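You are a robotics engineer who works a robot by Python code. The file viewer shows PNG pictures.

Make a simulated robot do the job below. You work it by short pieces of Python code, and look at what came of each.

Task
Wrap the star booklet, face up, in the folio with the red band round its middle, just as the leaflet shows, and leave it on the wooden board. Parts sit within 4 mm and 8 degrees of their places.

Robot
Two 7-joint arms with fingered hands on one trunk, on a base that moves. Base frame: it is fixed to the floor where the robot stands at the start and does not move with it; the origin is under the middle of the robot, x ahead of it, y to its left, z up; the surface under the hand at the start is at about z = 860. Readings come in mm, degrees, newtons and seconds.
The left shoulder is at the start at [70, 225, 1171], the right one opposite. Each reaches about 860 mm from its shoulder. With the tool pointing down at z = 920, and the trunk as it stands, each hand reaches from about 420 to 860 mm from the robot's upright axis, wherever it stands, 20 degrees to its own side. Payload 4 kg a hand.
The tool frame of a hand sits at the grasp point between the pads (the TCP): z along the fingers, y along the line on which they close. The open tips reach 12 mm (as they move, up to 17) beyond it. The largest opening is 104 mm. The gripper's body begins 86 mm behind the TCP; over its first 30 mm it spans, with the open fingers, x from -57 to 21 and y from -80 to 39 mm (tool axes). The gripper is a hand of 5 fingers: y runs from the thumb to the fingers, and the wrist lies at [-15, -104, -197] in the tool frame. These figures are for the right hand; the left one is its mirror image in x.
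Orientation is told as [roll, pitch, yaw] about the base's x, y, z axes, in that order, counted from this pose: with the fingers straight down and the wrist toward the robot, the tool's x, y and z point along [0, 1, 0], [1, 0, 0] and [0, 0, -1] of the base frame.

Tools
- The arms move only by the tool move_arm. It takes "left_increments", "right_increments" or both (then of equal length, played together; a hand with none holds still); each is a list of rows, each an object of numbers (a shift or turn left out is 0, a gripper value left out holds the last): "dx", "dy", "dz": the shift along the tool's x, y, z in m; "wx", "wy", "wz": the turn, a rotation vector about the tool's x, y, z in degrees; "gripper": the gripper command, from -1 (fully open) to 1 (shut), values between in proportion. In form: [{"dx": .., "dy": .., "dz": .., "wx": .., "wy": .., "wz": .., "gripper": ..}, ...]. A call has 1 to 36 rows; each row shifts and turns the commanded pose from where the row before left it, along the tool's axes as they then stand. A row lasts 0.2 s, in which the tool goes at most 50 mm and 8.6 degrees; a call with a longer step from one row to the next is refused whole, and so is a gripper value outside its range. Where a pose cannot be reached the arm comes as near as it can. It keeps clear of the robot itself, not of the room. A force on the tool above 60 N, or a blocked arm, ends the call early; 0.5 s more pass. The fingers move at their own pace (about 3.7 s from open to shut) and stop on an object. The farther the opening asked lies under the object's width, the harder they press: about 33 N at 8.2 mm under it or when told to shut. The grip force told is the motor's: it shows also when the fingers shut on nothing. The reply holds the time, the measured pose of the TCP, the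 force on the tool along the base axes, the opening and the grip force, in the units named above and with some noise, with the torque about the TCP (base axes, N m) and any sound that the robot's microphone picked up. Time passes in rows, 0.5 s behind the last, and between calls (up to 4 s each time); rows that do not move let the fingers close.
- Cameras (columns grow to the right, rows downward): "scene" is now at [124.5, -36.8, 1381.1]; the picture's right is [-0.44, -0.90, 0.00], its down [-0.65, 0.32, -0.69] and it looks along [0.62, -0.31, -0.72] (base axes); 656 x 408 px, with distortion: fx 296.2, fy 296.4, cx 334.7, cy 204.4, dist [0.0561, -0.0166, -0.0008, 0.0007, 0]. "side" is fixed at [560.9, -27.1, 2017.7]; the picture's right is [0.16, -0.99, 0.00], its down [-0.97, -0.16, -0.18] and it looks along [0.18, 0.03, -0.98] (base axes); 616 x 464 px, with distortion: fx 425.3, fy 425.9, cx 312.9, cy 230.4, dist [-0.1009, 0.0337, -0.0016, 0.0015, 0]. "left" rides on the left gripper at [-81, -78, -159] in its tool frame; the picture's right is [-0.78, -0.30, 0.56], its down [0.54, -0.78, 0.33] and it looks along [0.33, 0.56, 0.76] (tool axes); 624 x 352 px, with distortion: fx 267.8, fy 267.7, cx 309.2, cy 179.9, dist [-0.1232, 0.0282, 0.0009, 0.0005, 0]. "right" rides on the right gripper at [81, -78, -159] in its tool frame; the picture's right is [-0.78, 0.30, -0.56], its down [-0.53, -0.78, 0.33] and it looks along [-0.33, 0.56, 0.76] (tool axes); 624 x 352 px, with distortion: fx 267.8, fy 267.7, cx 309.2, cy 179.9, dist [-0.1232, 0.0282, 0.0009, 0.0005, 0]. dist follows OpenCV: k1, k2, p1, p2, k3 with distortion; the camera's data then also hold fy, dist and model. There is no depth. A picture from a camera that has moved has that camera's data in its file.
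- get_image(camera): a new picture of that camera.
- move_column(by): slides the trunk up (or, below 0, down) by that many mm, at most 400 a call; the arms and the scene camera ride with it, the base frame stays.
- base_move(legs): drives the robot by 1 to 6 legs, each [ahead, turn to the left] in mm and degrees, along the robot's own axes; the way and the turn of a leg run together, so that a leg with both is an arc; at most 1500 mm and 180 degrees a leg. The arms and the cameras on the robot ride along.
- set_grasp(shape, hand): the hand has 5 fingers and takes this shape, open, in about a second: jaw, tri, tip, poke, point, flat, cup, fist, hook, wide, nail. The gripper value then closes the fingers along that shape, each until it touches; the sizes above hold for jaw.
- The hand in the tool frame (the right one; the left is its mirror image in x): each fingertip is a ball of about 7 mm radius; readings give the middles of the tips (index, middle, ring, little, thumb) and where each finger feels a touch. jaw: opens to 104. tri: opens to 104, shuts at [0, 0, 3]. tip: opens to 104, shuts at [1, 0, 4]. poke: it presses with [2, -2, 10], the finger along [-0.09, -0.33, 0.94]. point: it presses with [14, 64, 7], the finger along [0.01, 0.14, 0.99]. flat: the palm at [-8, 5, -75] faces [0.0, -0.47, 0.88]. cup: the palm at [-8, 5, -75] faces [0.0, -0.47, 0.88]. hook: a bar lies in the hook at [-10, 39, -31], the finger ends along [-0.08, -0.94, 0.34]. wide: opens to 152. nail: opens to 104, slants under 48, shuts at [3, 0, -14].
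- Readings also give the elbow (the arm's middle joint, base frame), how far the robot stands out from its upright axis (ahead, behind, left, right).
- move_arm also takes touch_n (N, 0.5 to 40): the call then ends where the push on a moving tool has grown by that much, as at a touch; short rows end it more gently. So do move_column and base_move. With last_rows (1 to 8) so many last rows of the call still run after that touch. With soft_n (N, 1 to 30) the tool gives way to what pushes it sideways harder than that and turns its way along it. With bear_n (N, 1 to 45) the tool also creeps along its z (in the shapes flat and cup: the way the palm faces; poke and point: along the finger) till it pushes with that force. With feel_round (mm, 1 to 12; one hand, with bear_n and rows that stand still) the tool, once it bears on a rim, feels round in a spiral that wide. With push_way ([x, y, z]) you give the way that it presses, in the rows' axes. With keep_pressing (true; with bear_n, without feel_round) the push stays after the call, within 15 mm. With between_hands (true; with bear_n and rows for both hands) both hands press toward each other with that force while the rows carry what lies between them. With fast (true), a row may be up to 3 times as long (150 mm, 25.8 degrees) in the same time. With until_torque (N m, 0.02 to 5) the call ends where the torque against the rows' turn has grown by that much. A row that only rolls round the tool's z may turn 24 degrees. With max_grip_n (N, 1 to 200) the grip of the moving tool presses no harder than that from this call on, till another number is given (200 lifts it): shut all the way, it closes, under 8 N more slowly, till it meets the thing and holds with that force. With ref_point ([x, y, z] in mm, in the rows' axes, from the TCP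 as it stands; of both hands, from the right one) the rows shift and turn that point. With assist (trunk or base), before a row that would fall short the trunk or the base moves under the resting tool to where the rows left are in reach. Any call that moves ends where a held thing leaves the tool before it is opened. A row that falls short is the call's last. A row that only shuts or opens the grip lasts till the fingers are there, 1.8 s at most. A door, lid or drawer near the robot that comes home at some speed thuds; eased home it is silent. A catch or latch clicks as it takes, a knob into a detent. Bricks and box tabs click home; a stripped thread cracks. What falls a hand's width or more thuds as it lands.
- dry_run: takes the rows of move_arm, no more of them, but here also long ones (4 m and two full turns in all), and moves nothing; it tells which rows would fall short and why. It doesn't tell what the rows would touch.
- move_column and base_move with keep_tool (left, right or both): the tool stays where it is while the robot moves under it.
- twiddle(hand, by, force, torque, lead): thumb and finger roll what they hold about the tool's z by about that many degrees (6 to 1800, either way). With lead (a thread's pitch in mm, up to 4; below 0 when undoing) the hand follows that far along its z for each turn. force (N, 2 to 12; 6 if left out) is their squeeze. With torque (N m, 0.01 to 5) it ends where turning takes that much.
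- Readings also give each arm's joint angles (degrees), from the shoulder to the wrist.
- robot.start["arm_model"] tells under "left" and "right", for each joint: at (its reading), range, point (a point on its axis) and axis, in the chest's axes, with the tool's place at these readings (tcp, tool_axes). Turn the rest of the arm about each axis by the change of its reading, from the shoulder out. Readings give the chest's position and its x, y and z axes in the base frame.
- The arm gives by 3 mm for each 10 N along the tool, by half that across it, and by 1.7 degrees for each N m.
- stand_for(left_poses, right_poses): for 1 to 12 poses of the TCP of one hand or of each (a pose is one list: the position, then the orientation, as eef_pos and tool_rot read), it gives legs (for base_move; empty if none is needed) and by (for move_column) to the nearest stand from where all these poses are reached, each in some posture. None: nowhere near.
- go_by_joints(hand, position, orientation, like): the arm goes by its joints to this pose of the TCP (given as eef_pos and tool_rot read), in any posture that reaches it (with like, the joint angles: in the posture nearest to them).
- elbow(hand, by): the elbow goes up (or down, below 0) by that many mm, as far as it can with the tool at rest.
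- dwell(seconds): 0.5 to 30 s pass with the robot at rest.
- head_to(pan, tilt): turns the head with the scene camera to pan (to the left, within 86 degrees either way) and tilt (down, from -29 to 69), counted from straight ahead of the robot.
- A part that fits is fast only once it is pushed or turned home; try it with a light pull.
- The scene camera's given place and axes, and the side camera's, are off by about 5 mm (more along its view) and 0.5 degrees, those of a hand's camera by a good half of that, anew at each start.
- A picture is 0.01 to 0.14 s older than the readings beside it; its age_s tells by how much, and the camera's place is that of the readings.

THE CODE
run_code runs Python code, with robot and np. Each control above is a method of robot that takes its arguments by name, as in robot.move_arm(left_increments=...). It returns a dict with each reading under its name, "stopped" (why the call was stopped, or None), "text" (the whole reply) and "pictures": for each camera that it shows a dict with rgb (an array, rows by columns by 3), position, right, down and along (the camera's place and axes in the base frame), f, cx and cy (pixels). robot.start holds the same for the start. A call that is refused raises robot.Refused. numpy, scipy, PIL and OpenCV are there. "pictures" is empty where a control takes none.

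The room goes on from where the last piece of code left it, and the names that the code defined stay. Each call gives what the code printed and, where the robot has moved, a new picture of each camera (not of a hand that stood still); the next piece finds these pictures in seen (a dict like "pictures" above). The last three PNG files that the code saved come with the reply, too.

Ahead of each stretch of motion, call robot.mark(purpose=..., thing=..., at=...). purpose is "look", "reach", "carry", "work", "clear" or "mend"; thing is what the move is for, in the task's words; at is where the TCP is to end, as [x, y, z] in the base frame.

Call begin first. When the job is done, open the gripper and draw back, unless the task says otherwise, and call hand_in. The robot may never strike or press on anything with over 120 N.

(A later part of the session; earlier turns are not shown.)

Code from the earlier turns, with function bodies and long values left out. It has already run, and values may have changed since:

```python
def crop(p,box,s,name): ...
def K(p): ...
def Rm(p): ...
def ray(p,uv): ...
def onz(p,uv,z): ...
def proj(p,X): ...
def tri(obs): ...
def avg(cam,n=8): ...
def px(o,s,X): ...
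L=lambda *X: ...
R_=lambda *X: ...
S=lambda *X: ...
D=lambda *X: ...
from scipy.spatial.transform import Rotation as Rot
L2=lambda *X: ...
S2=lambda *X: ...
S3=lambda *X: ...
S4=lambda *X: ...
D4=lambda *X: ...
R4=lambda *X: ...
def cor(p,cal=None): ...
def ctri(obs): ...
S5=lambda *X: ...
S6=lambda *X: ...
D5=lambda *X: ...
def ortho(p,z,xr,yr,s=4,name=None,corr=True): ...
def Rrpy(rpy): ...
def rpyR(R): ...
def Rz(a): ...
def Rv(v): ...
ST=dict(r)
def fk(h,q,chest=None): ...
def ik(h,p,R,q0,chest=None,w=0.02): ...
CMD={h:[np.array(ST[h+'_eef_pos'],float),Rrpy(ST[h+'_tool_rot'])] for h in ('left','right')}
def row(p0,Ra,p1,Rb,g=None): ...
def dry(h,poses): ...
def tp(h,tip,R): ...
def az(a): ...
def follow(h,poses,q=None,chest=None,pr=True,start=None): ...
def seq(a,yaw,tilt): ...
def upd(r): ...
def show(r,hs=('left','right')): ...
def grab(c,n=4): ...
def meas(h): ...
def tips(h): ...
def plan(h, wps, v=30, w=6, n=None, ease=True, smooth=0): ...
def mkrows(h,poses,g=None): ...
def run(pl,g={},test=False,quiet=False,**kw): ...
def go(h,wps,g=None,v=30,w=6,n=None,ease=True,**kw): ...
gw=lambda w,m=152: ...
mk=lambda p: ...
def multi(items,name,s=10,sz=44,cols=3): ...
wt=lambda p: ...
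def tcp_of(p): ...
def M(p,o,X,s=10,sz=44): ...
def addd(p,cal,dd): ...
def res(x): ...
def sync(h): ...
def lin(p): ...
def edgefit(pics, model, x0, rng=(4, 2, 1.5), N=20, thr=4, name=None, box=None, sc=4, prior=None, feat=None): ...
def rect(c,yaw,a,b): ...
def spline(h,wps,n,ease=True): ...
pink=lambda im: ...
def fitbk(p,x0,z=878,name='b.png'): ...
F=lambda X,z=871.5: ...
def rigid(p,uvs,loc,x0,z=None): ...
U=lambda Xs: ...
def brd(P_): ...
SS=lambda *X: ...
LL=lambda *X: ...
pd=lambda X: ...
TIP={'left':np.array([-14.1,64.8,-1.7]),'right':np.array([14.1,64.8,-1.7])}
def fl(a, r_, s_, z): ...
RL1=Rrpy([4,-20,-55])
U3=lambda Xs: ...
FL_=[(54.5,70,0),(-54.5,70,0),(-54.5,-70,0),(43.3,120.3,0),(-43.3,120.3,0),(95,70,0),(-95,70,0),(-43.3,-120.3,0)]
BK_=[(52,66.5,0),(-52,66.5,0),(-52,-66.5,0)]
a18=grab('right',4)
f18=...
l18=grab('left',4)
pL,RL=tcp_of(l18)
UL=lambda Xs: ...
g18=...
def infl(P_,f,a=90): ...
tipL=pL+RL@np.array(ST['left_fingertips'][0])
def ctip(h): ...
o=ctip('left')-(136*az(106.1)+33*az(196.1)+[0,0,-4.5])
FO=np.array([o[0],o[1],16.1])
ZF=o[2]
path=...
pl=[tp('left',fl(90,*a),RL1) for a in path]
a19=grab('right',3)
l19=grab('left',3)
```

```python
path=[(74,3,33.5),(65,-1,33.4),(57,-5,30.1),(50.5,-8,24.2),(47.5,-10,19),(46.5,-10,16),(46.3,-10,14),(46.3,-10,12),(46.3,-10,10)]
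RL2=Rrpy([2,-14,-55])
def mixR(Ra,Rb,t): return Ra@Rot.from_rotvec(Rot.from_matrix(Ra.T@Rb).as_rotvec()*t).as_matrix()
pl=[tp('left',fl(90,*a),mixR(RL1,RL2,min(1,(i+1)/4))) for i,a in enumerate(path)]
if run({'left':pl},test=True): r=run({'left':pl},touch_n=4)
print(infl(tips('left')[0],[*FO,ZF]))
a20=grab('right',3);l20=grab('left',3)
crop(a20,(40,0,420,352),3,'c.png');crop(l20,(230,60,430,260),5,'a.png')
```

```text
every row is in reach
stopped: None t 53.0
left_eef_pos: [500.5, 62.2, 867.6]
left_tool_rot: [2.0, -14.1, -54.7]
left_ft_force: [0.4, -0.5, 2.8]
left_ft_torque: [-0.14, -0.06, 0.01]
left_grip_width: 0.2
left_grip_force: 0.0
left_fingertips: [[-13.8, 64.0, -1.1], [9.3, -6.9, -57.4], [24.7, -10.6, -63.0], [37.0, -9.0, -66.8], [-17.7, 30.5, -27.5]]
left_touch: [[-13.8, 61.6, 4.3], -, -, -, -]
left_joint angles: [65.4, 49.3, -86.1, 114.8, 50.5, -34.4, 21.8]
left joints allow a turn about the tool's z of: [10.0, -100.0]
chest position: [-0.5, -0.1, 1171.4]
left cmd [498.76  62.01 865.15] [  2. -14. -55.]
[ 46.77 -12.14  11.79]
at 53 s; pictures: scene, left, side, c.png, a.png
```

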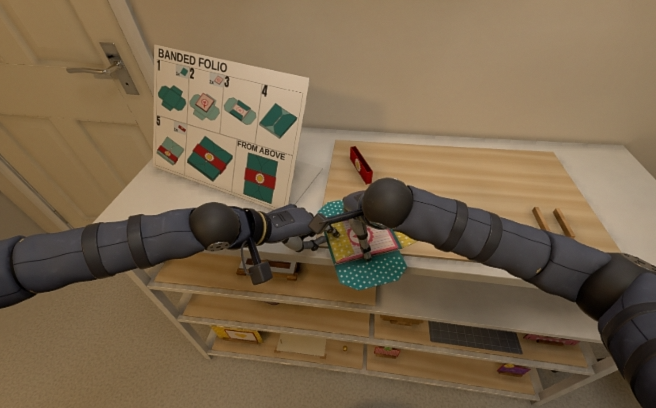

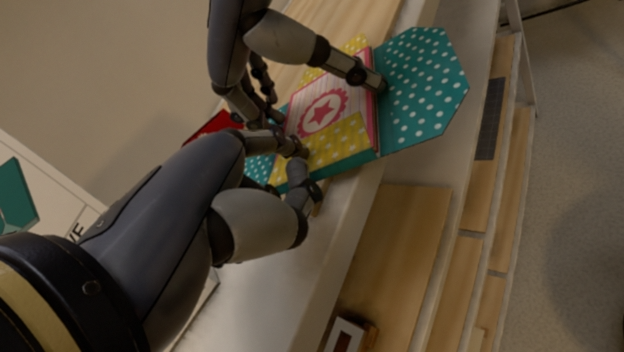

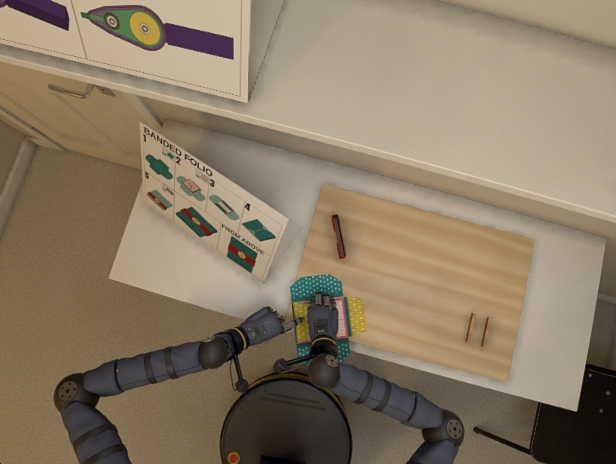

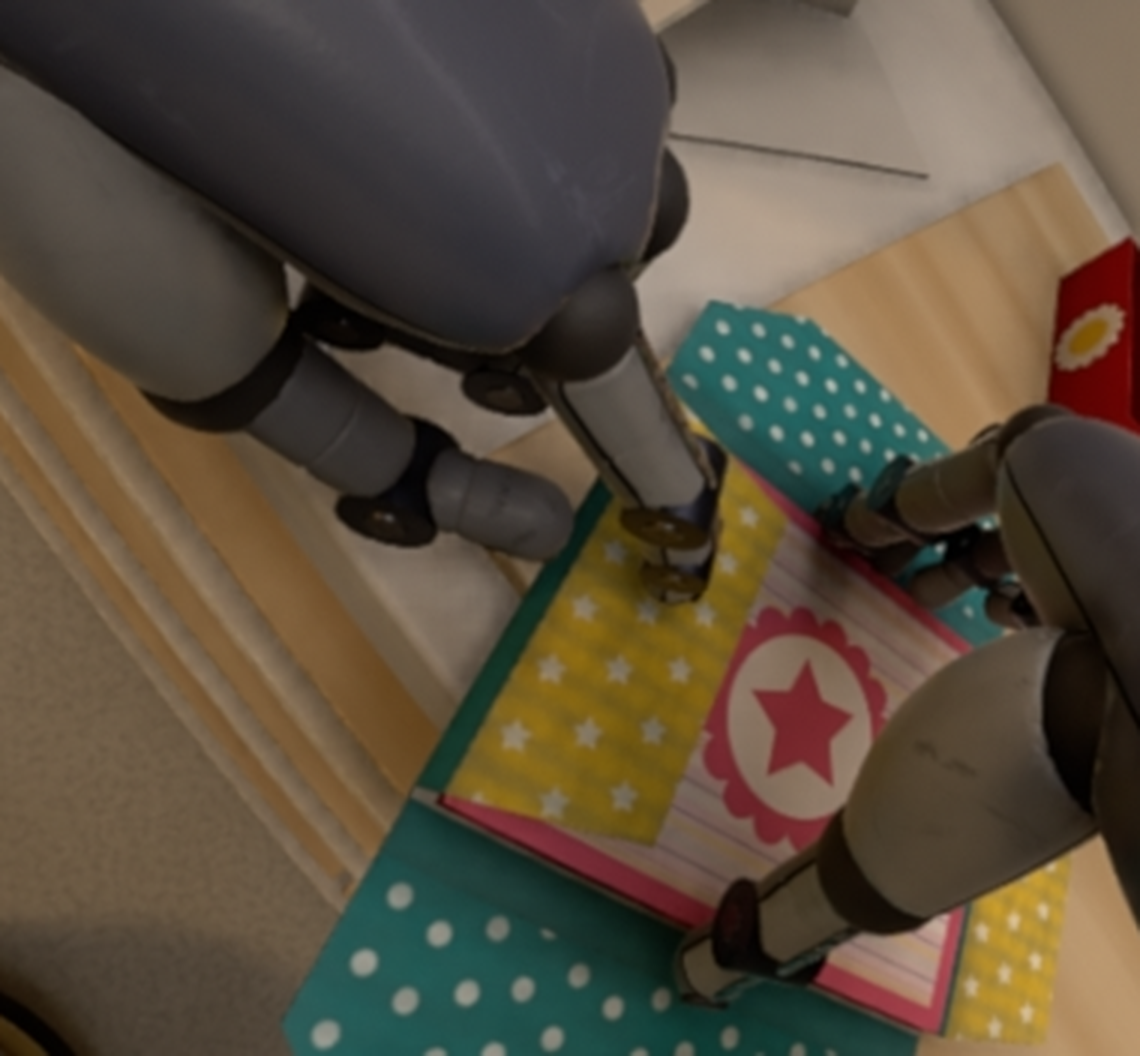

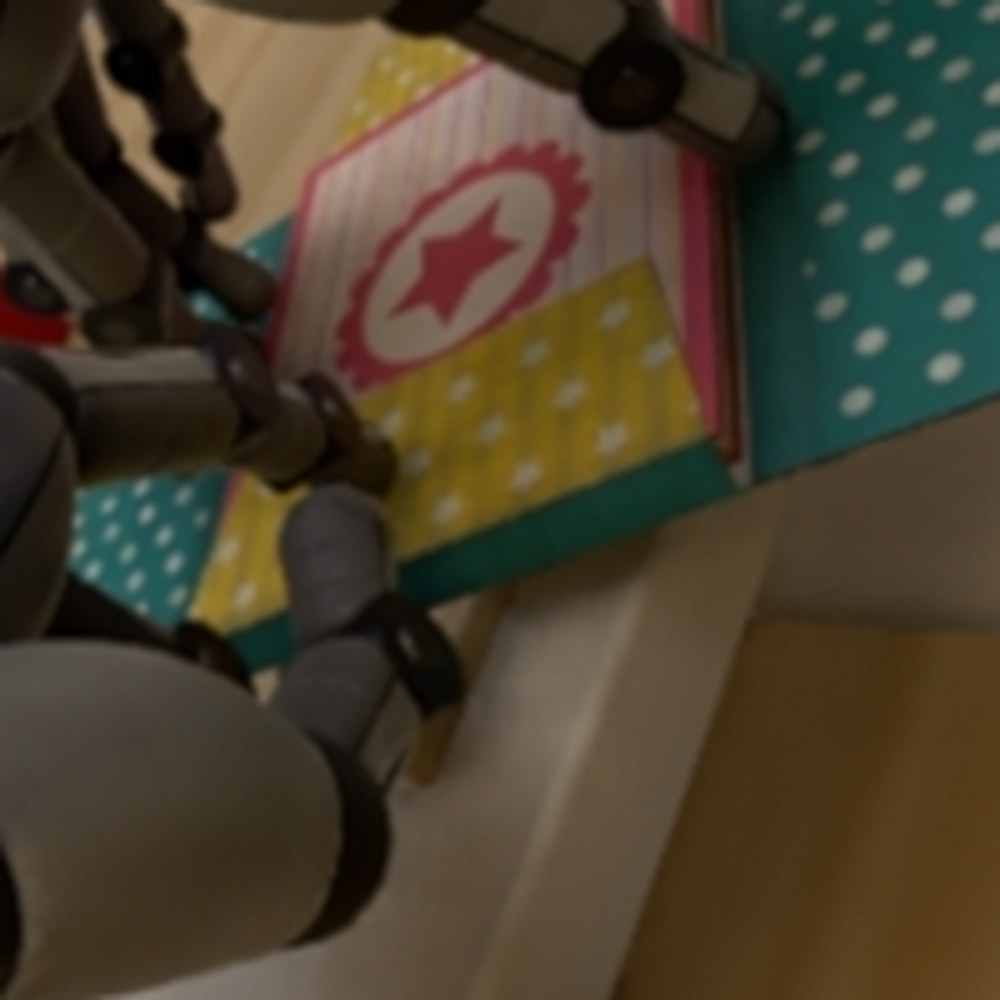

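```python
RR1=Rrpy([0,-11,45])
tR=np.array([609,-79,877.])
robot.mark(purpose="clear",thing="star booklet",at=[float(a) for a in tp('right',tR+[0,0,45],RR1)[0]])
p0,Rr=CMD['right']
ps=[(p0+[0,0,.5],Rr),(p0+[0,0,1],Rr),(p0+[0,0,2],Rr)]
CMD0=CMD['right'];CMD['right']=list(ps[-1])
ps+=spline('right',[(p0+[0,-2,24],Rr),tp('right',tR+[0,0,52],RR1)],8)
CMD['right']=CMD0
if run({'right':ps},test=True):
    r=run({'right':ps},{'right':gw(118)},quiet=True)
    robot.mark(purpose="reach",thing="folio",at=[float(a) for a in tp('right',tR,RR1)[0]])
    r=upd(robot.set_grasp(shape='point',hand='right'));show(r)
a21=grab('right',3);l21=grab('left',3);sc=grab('scene',4)
crop(a21,(40,0,420,352),3,'c.png');crop(l21,(230,10,480,230),5,'a.png')
```

```text
every row is in reach
right cmd [ 574.22 -133.72  914.97] [ -0. -11.  45.]
stopped: None t 59.4
left_eef_pos: [501.2, 61.5, 868.1]
left_tool_rot: [1.9, -14.3, -54.6]
left_ft_force: [0.5, -2.1, 4.6]
left_ft_torque: [-0.21, -0.11, -0.03]
left_grip_width: 96.0
left_grip_force: 0.2
left_fingertips: [[-14.4, 62.2, -0.4], [9.3, -6.9, -57.4], [24.7, -10.6, -63.0], [37.0, -9.0, -66.8], [-17.7, 30.5, -27.5]]
left_touch: [[-14.1, 60.6, 4.3], -, -, -, -]
left_joint angles: [65.2, 49.4, -86.0, 114.9, 50.3, -34.2, 21.9]
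right_eef_pos: [573.7, -134.7, 910.3]
right_tool_rot: [0.3, -10.5, 44.9]
right_ft_force: [-0.4, -0.8, 0.8]
right_ft_torque: [-0.01, 0.01, 0.0]
right_grip_width: 0.0
right_grip_force: 0.1
right_fingertips: [[14.2, 64.1, -1.0], [-9.9, -7.4, -53.9], [-25.0, -9.7, -57.8], [-37.3, -11.3, -60.8], [19.2, 32.9, -26.9]]
right_joint angles: [57.5, 49.0, -62.2, 103.7, 67.4, -49.4, 4.5]
chest position: [-0.1, -1.0, 1171.9]
at 59 s; pictures: scene, right, left, side, c.png, a.png
```

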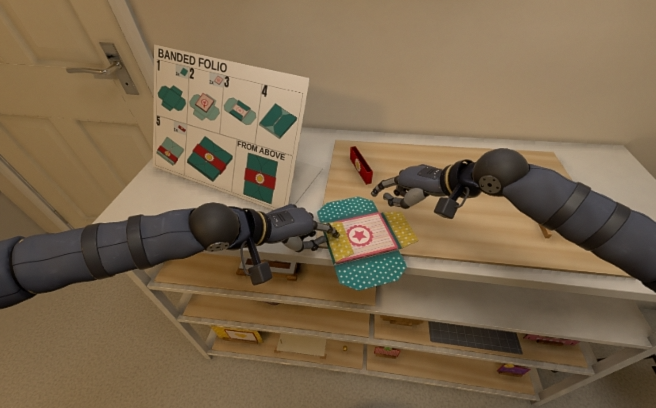

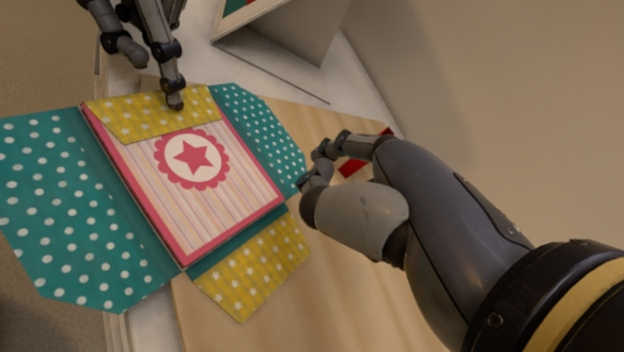

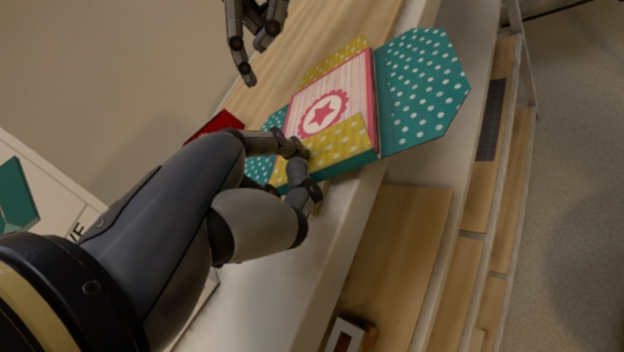

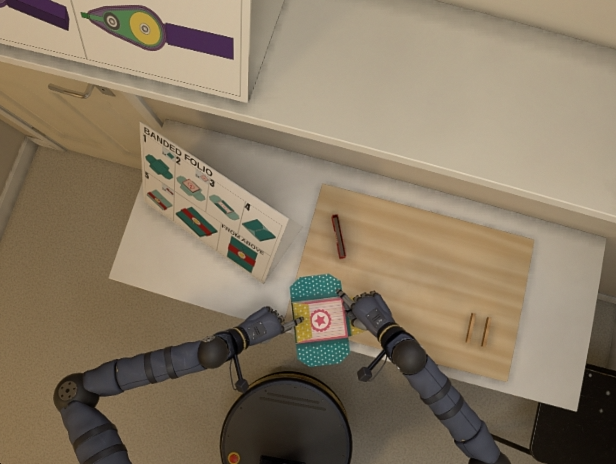

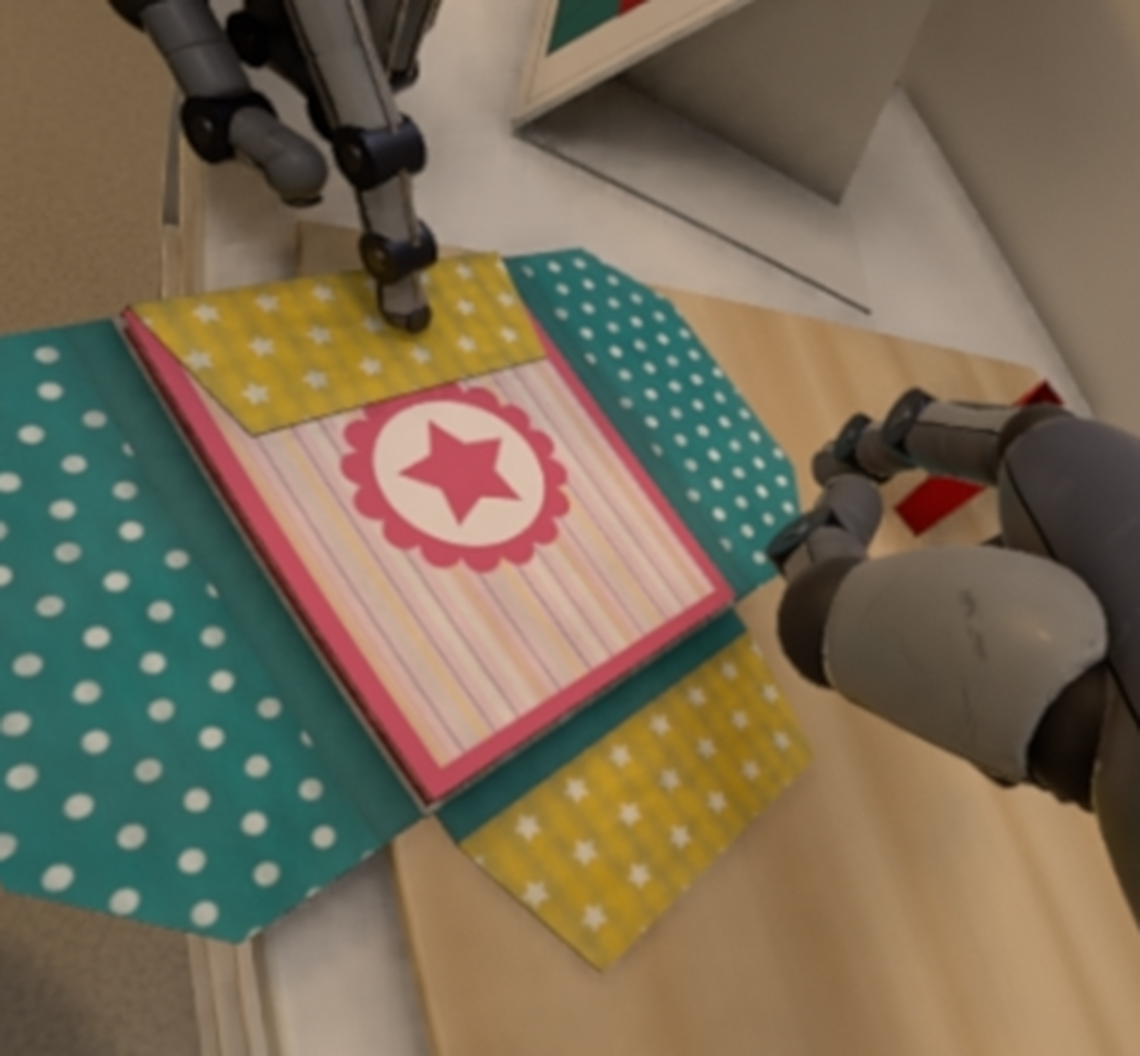

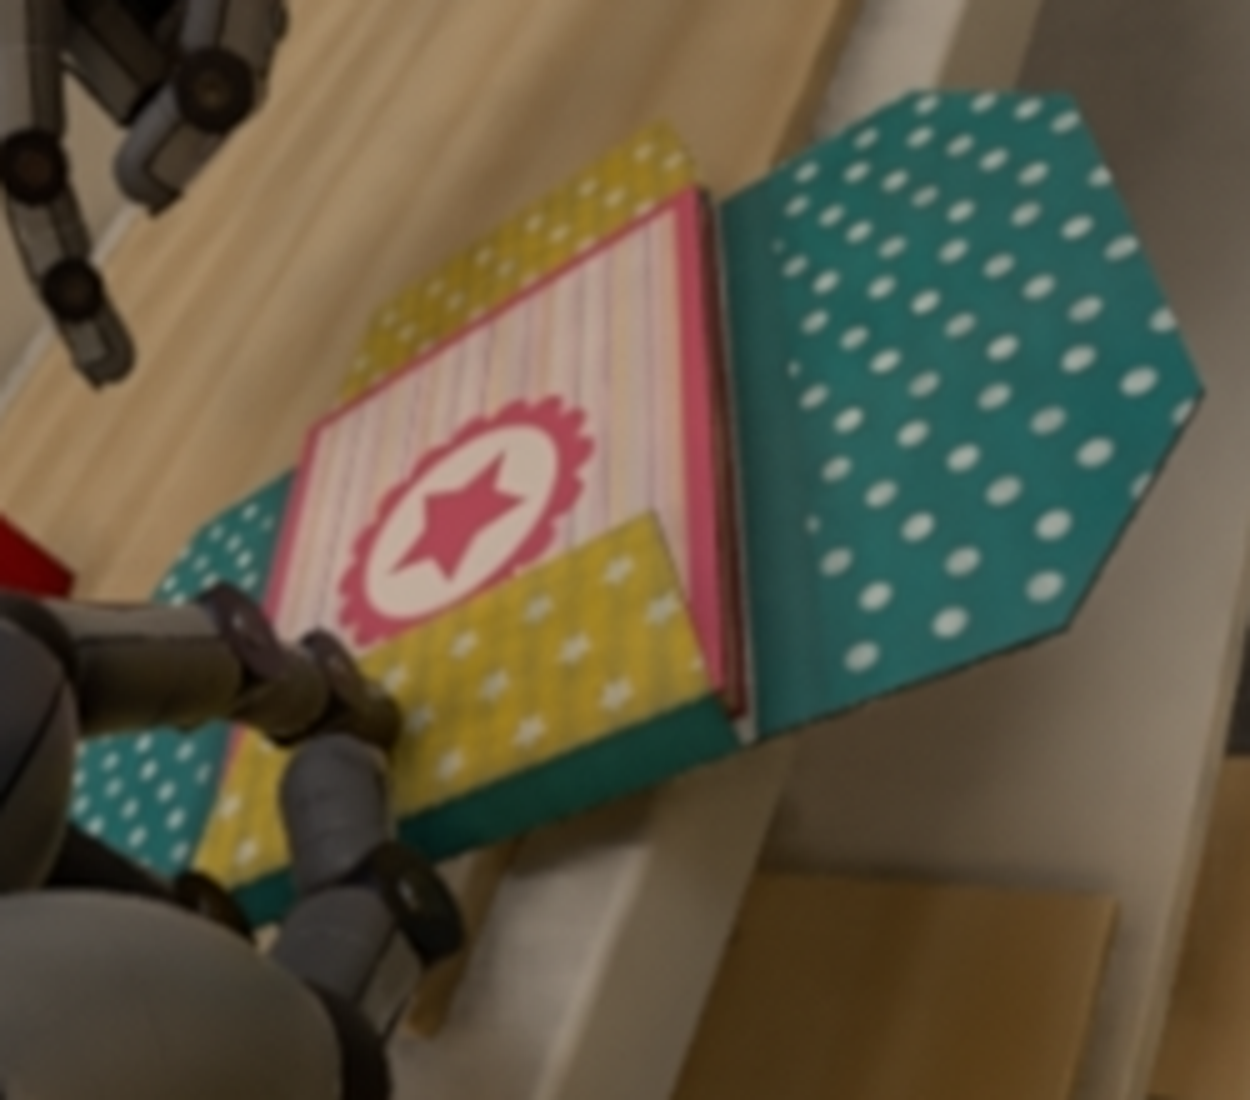

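```python
sync('right')
f21=rigid(a21,U3([(116,319),(430,818),(738,602),(602,972),(815,758),(241,944),(582,247)]),[(-54.5,70,0),(-54.5,-70,0),(54.5,-70,0),(-43.3,-120.3,0),(43.3,-120.3,0),(-95,-70,0),(95,70,0)],[528,-45,16,872]);print(f21)
b21=rigid(a21,U3([(125,307),(428,799),(735,594)]),[(-52,66.5,0),(-52,-66.5,0),(52,-66.5,0)],[528,-45,16,880]);print(b21)
print(Rz(-f21[0][2])@np.append(b21[0][:2]-f21[0][:2],0), tcp_of(a21)[0])
tR=np.array([609,-77,877.])
pr=[tp('right',tR+[0,0,z],RR1) for z in (38,20,8)]
r=run({'right':pr},quiet=True)
pr=[tp('right',tR+[0,0,z],RR1) for z in (4,1,-1.5,-3.5,-5)]
r=run({'right':pr},touch_n=7)
print(tips('right')[0],tips('left')[0],ctip('left'),ctip('right'))
```

```text
(array([529.3 , -46.35,  15.92, 872.97]), np.float64(1.57))
(array([527.25, -47.62,  15.71, 880.37]), np.float64(0.74))
[-2.32 -0.66  0.  ] [ 574.47 -135.97  912.35]
right cmd [ 574.22 -131.72  870.97] [  0. -11.  45.]
stopped: None t 62.0
right_eef_pos: [575.0, -131.9, 861.7]
right_tool_rot: [0.0, -11.4, 45.0]
right_ft_force: [-1.0, -0.7, 4.0]
right_ft_torque: [0.22, -0.12, 0.03]
right_grip_width: 95.9
right_grip_force: 0.0
right_fingertips: [[13.6, 63.5, -0.9], [-10.6, -6.9, -57.2], [-25.4, -9.0, -63.1], [-37.4, -10.2, -66.4], [17.6, 31.0, -27.0]]
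right_touch: [[13.9, 61.9, 3.4], -, -, -, -]
right_joint angles: [52.2, 47.6, -63.6, 100.8, 63.4, -43.1, 2.8]
right joints allow a turn about the tool's z of: [160.0, -170.0]
chest position: [-0.6, -1.0, 1172.0]
right cmd [ 574.22 -131.72  857.97] [  0. -11.  45.]
[609.27 -78.39 875.13] [524.9    4.39 883.31] [523.06   2.63 882.  ] [609. -77. 872.]
at 62 s; pictures: scene, right, side
```

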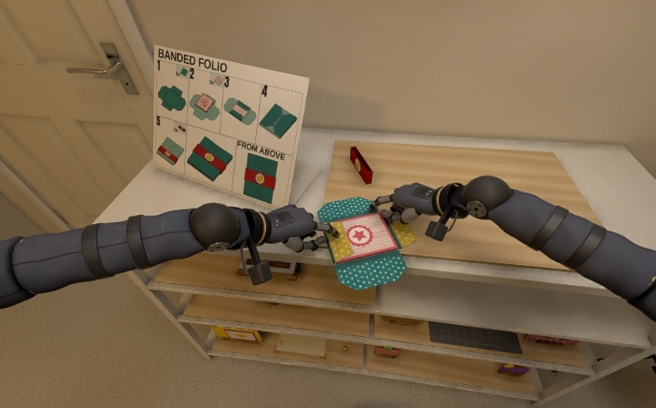

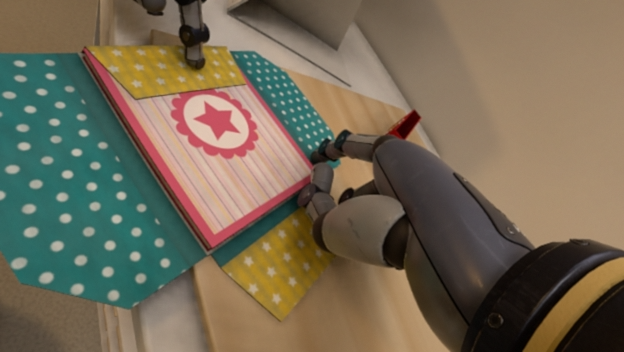

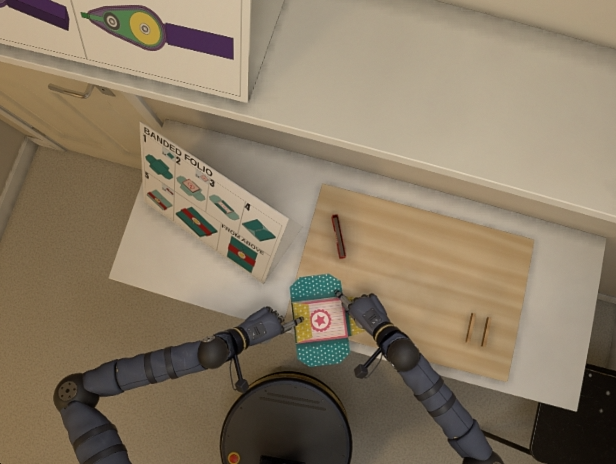

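```python
def turn2(c0,c1,ang,n,dz=(0,0),dyaw=(0,0)):
    c0=np.array([*c0,0.]);c1=np.array([*c1,0.]);out={}
    for h,z,dy in zip(('left','right'),dz,dyaw):
        t0=ctip(h);out[h]=[]
        for t in np.linspace(0,1,n+1)[1:]:
            e=0.45*t+0.55*(3*t*t-2*t**3)
            out[h].append(tp(h,c0+(c1-c0)*e+Rz(ang*e)@(t0-c0)+[0,0,z*min(1,t*6)],Rz(dy*e)@CMD[h][1]))
    return out
pl=turn2((528,-44),(540,-62),-67,16,dz=(-.8,-.3))
robot.mark(purpose="work",thing="folio",at=[float(a) for a in pl['right'][-1][0]])
if run(pl,test=True): r=run(pl)
print(tips('right')[0],tips('left')[0],ctip('left'),ctip('right'))
a22=grab('right',3);l22=grab('left',3);sc=grab('scene',4)
crop(a22,(40,0,420,352),3,'c.png');crop(l22,(230,40,510,300),4,'a.png');crop(sc,(290,185,440,295),8,'b.png')
```

```text
every row is in reach
stopped: None t 65.7
left_eef_pos: [557.5, 20.3, 867.6]
left_tool_rot: [1.8, -14.6, -54.8]
left_ft_force: [-1.2, 1.2, 5.3]
left_ft_torque: [-0.3, -0.13, -0.1]
left_grip_width: 0.0
left_grip_force: 0.1
left_fingertips: [[-14.2, 62.7, 0.2], [9.3, -6.9, -57.4], [24.7, -10.6, -63.0], [37.0, -9.0, -66.8], [-17.7, 30.5, -27.5]]
left_touch: [[-13.5, 61.4, 4.7], -, -, -, -]
left_joint angles: [68.3, 38.3, -86.3, 100.9, 57.0, -33.4, 16.3]
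right_eef_pos: [509.0, -204.1, 862.1]
right_tool_rot: [0.0, -11.6, 45.0]
right_ft_force: [2.4, 1.1, 4.3]
right_ft_torque: [0.24, -0.1, -0.17]
right_grip_width: 95.9
right_grip_force: 0.1
right_fingertips: [[13.3, 62.3, -0.6], [-10.6, -6.9, -57.2], [-25.4, -9.0, -63.1], [-37.4, -10.2, -66.4], [17.6, 31.0, -27.0]]
right_touch: [[13.4, 61.0, 3.2], -, -, -, -]
right_joint angles: [45.0, 65.1, -61.3, 113.1, 69.6, -36.4, -1.2]
left joints allow a turn about the tool's z of: [10.0, -160.0]
right joints allow a turn about the tool's z of: [150.0, -180.0]
chest position: [-1.2, 0.1, 1171.4]
left cmd [556.69  20.14 864.35] [  2. -14. -55.]
right cmd [ 506.49 -204.17  857.67] [  0. -11.  45.]
[ 542.66 -151.63  875.21] [580.98 -37.59 882.78] [580.99 -39.24 881.2 ] [ 541.27 -149.46  871.7 ]
at 66 s; pictures: scene, right, left, side, c.png, a.png, b.png
```

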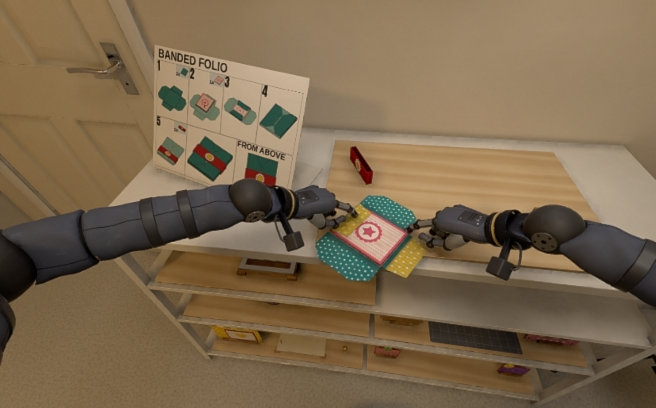

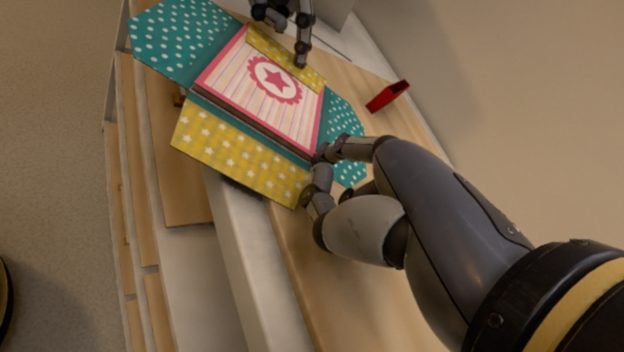

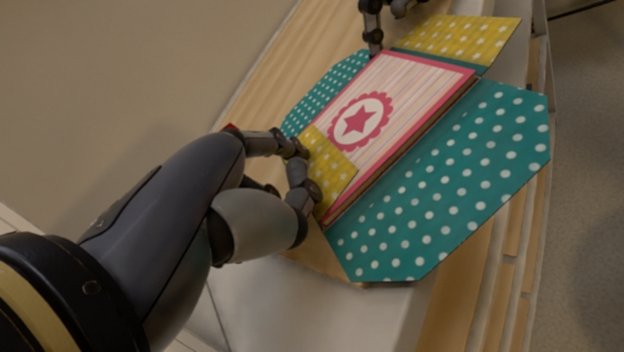

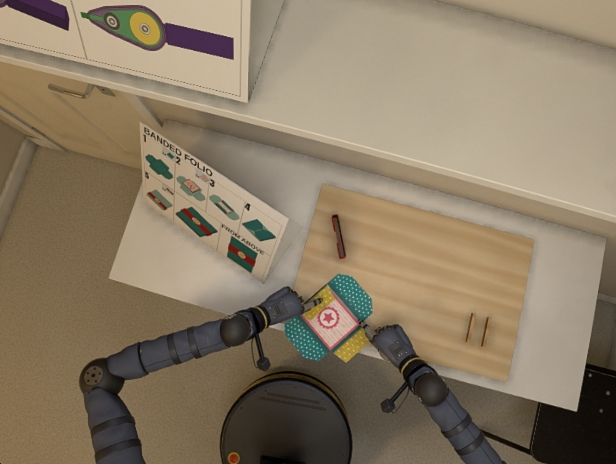

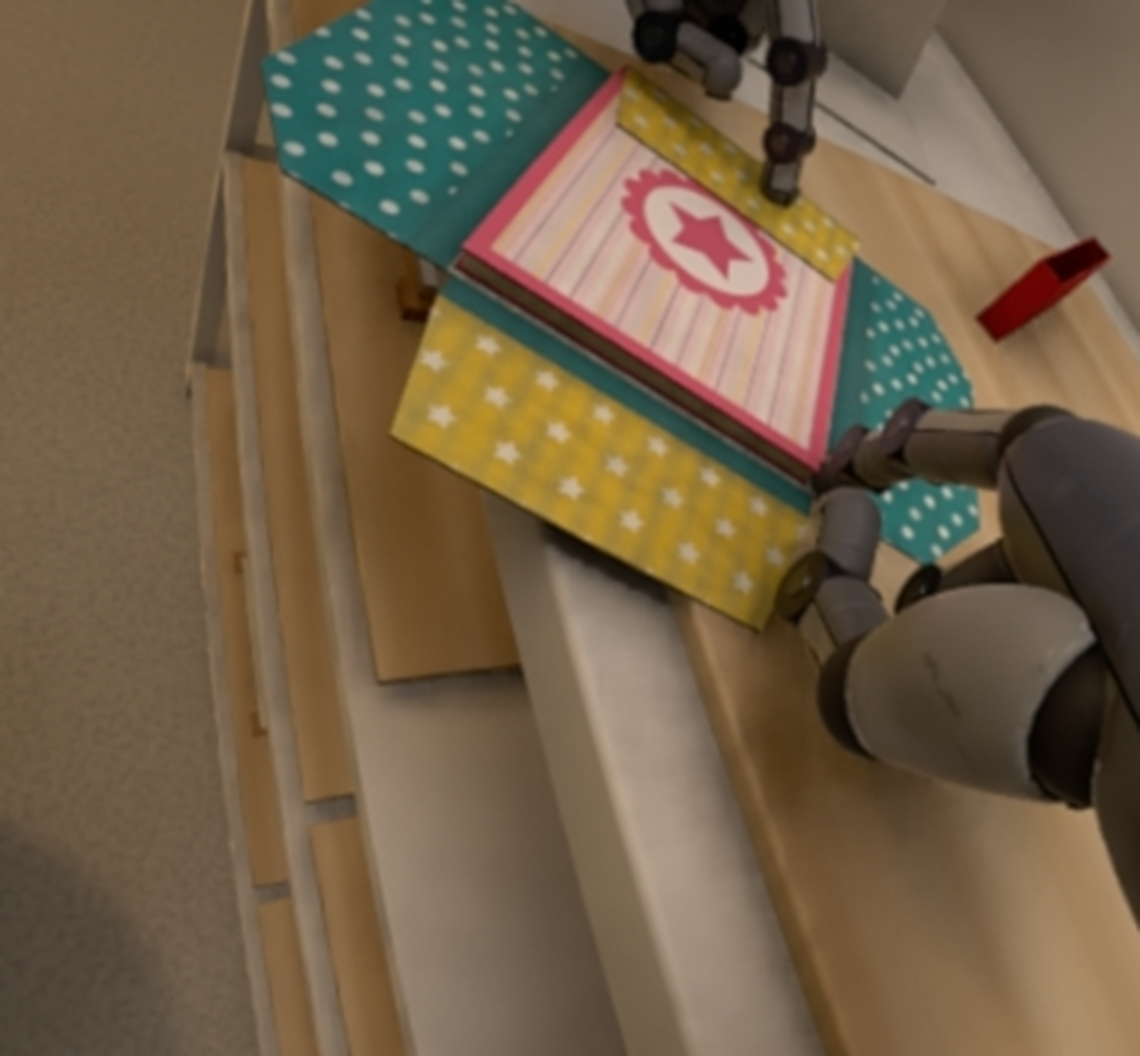

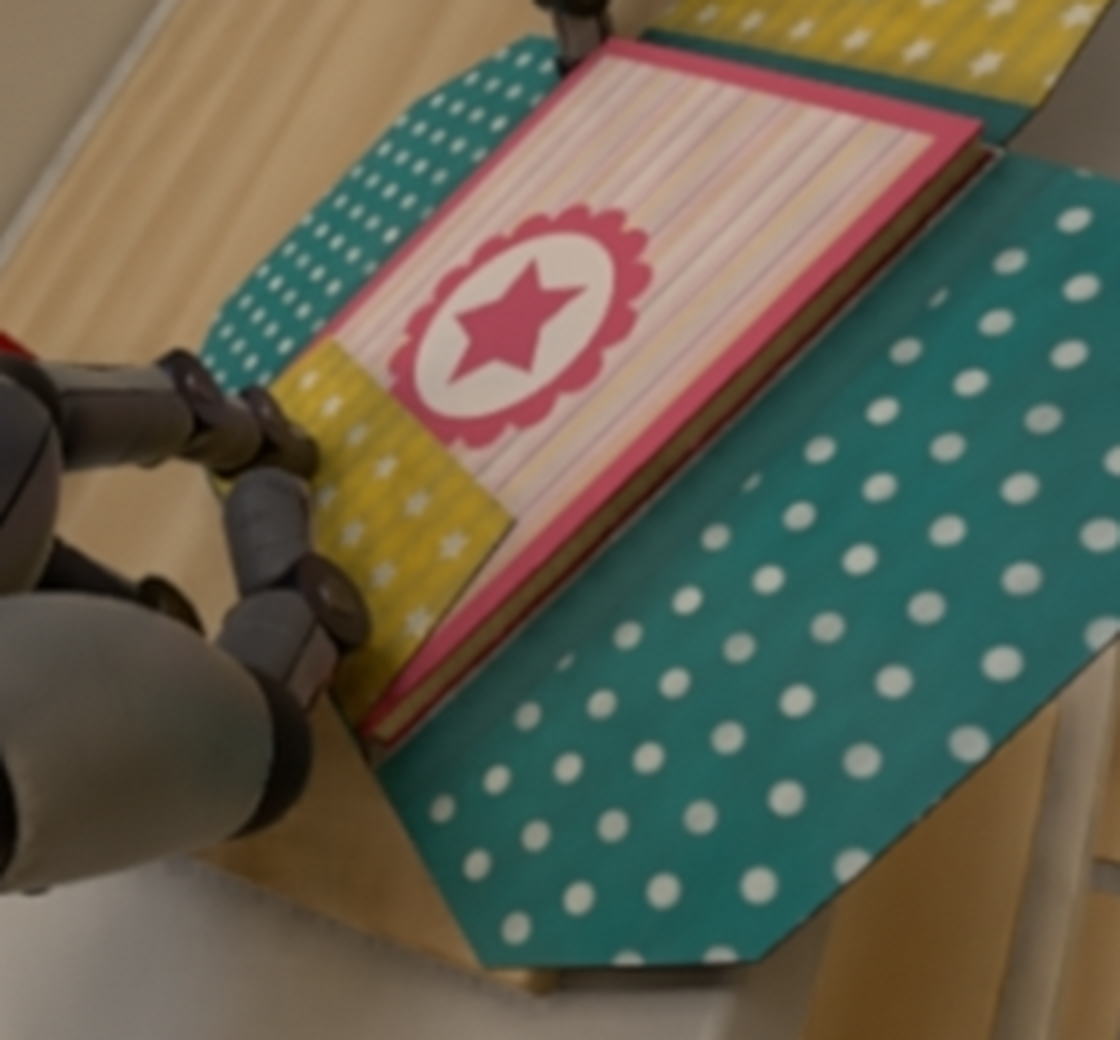

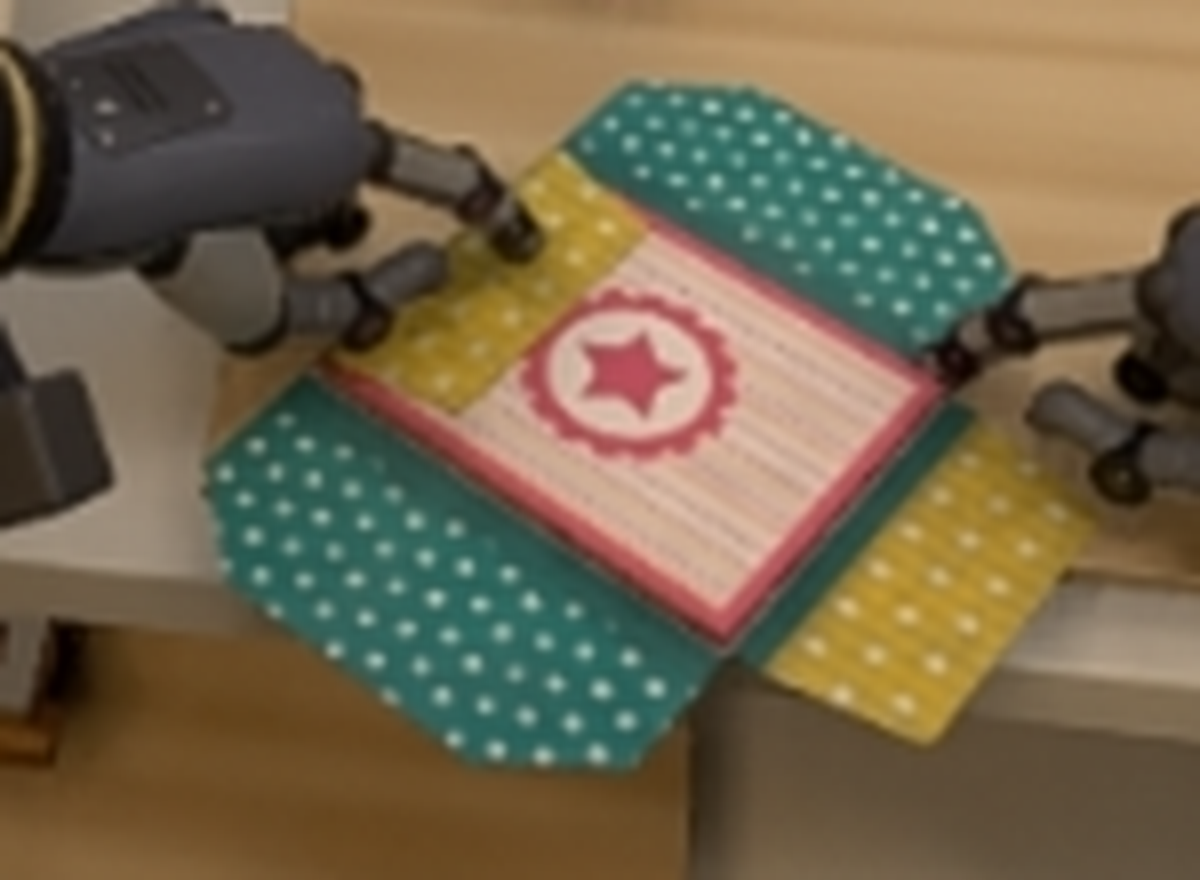

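```python
f22=rigid(a22,U3([(447,269),(388,433),(760,634),(280,171),(260,61),(924,567)]),[(-54.5,-70,0),(-43.3,-120.3,0),(43.3,-120.3,0),(-95,-70,0),(-119,-41,0),(95,-70,0)],[540,-62,-45,872]);print(f22,tcp_of(a22)[0]-ST['right_eef_pos'])
UL=lambda Xs:[px((230,40),4,X) for X in Xs]
g22=rigid(l22,UL([(1005,151),(372,768),(484,968),(760,960)]),[(-54.5,-70,0),(-54.5,70,0),(-95,70,0),(-119,41,0)],[540,-62,-45,872]);print(g22,tcp_of(l22)[0]-ST['left_eef_pos'])
US=lambda Xs:[px((290,185),8,X) for X in Xs]
s22=rigid(sc,US([(724,656),(933,746),(1101,518),(636,768),(467,764),(222,572),(201,467),(625,82),(752,88),(975,200)]),[(-54.5,-70,0),(-43.3,-120.3,0),(43.3,-120.3,0),(-95,-70,0),(-119,-41,0),(-119,41,0),(-95,70,0),(95,70,0),(119,41,0),(119,-41,0)],[540,-62,-45],z=871.5);print(s22)
for X in [(545,530),(690,1040)]: print('edge',infl(onz(cor(a22),px((40,0),3,X),f22[0][3]-7),f22[0],-90))
print(infl(tips('right')[0],f22[0],-90))
```

```text
(array([540.92, -68.81, -40.11, 871.66]), np.float64(1.37)) [ 1.   -0.74  1.18]
(array([542.29, -65.37, -39.31, 871.04]), np.float64(1.01)) [ 2.79 -0.31 -0.41]
(array([541.1 , -67.44, -39.82]), np.float64(1.35))
edge [117.25  -7.91  -7.  ]
edge [202.85  49.13  -7.  ]
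[62.22 54.68  3.55]
at 66 s; pictures: none, as the robot has not moved
```

```python
FO=np.array([540,-68,-40.]);ZF=871.5
RRa=Rrpy([-4,-20,42]);RRb=Rrpy([-2,-13,45])
robot.mark(purpose="reach",thing="folio's second small flap",at=[float(a) for a in tp('right',fl(-90,133,-29,-8),RRa)[0]])
t0=ctip('right')
pr=spline('right',[tp('right',t0+[0,-2,16],RR1),tp('right',fl(-90,110,15,30),mixR(RR1,RRa,.6)),tp('right',fl(-90,139,-26,16),RRa),tp('right',fl(-90,134,-29,-7),RRa)],11)
if run({'right':pr},test=True): r=run({'right':pr})
print(infl(tips('right')[0],[*FO,ZF],-90))
a23=grab('right',3);l23=grab('left',3)
crop(a23,(180,0,420,240),4,'c.png');crop(l23,(360,0,600,180),4,'a.png')
```

```text
every row is in reach
stopped: None t 69.1
right_eef_pos: [398.8, -204.1, 843.9]
right_tool_rot: [-3.8, -19.7, 42.2]
right_ft_force: [-0.2, -0.1, 0.1]
right_ft_torque: [0.01, -0.01, 0.03]
right_grip_width: 0.0
right_grip_force: 0.0
right_fingertips: [[14.0, 62.8, -0.3], [-10.6, -6.9, -57.2], [-25.4, -9.0, -63.1], [-37.4, -10.2, -66.4], [17.6, 31.0, -27.0]]
right_joint angles: [16.3, 80.1, -54.3, 133.9, 12.1, -21.1, 46.6]
right joints allow a turn about the tool's z of: [120.0, 0.0]
chest position: [-0.9, -0.3, 1171.3]
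right cmd [ 396.07 -203.13  841.67] [ -4. -20.  42.]
[134.33 -26.49  -7.02]
at 69 s; pictures: scene, right, left, side, c.png, a.png
```

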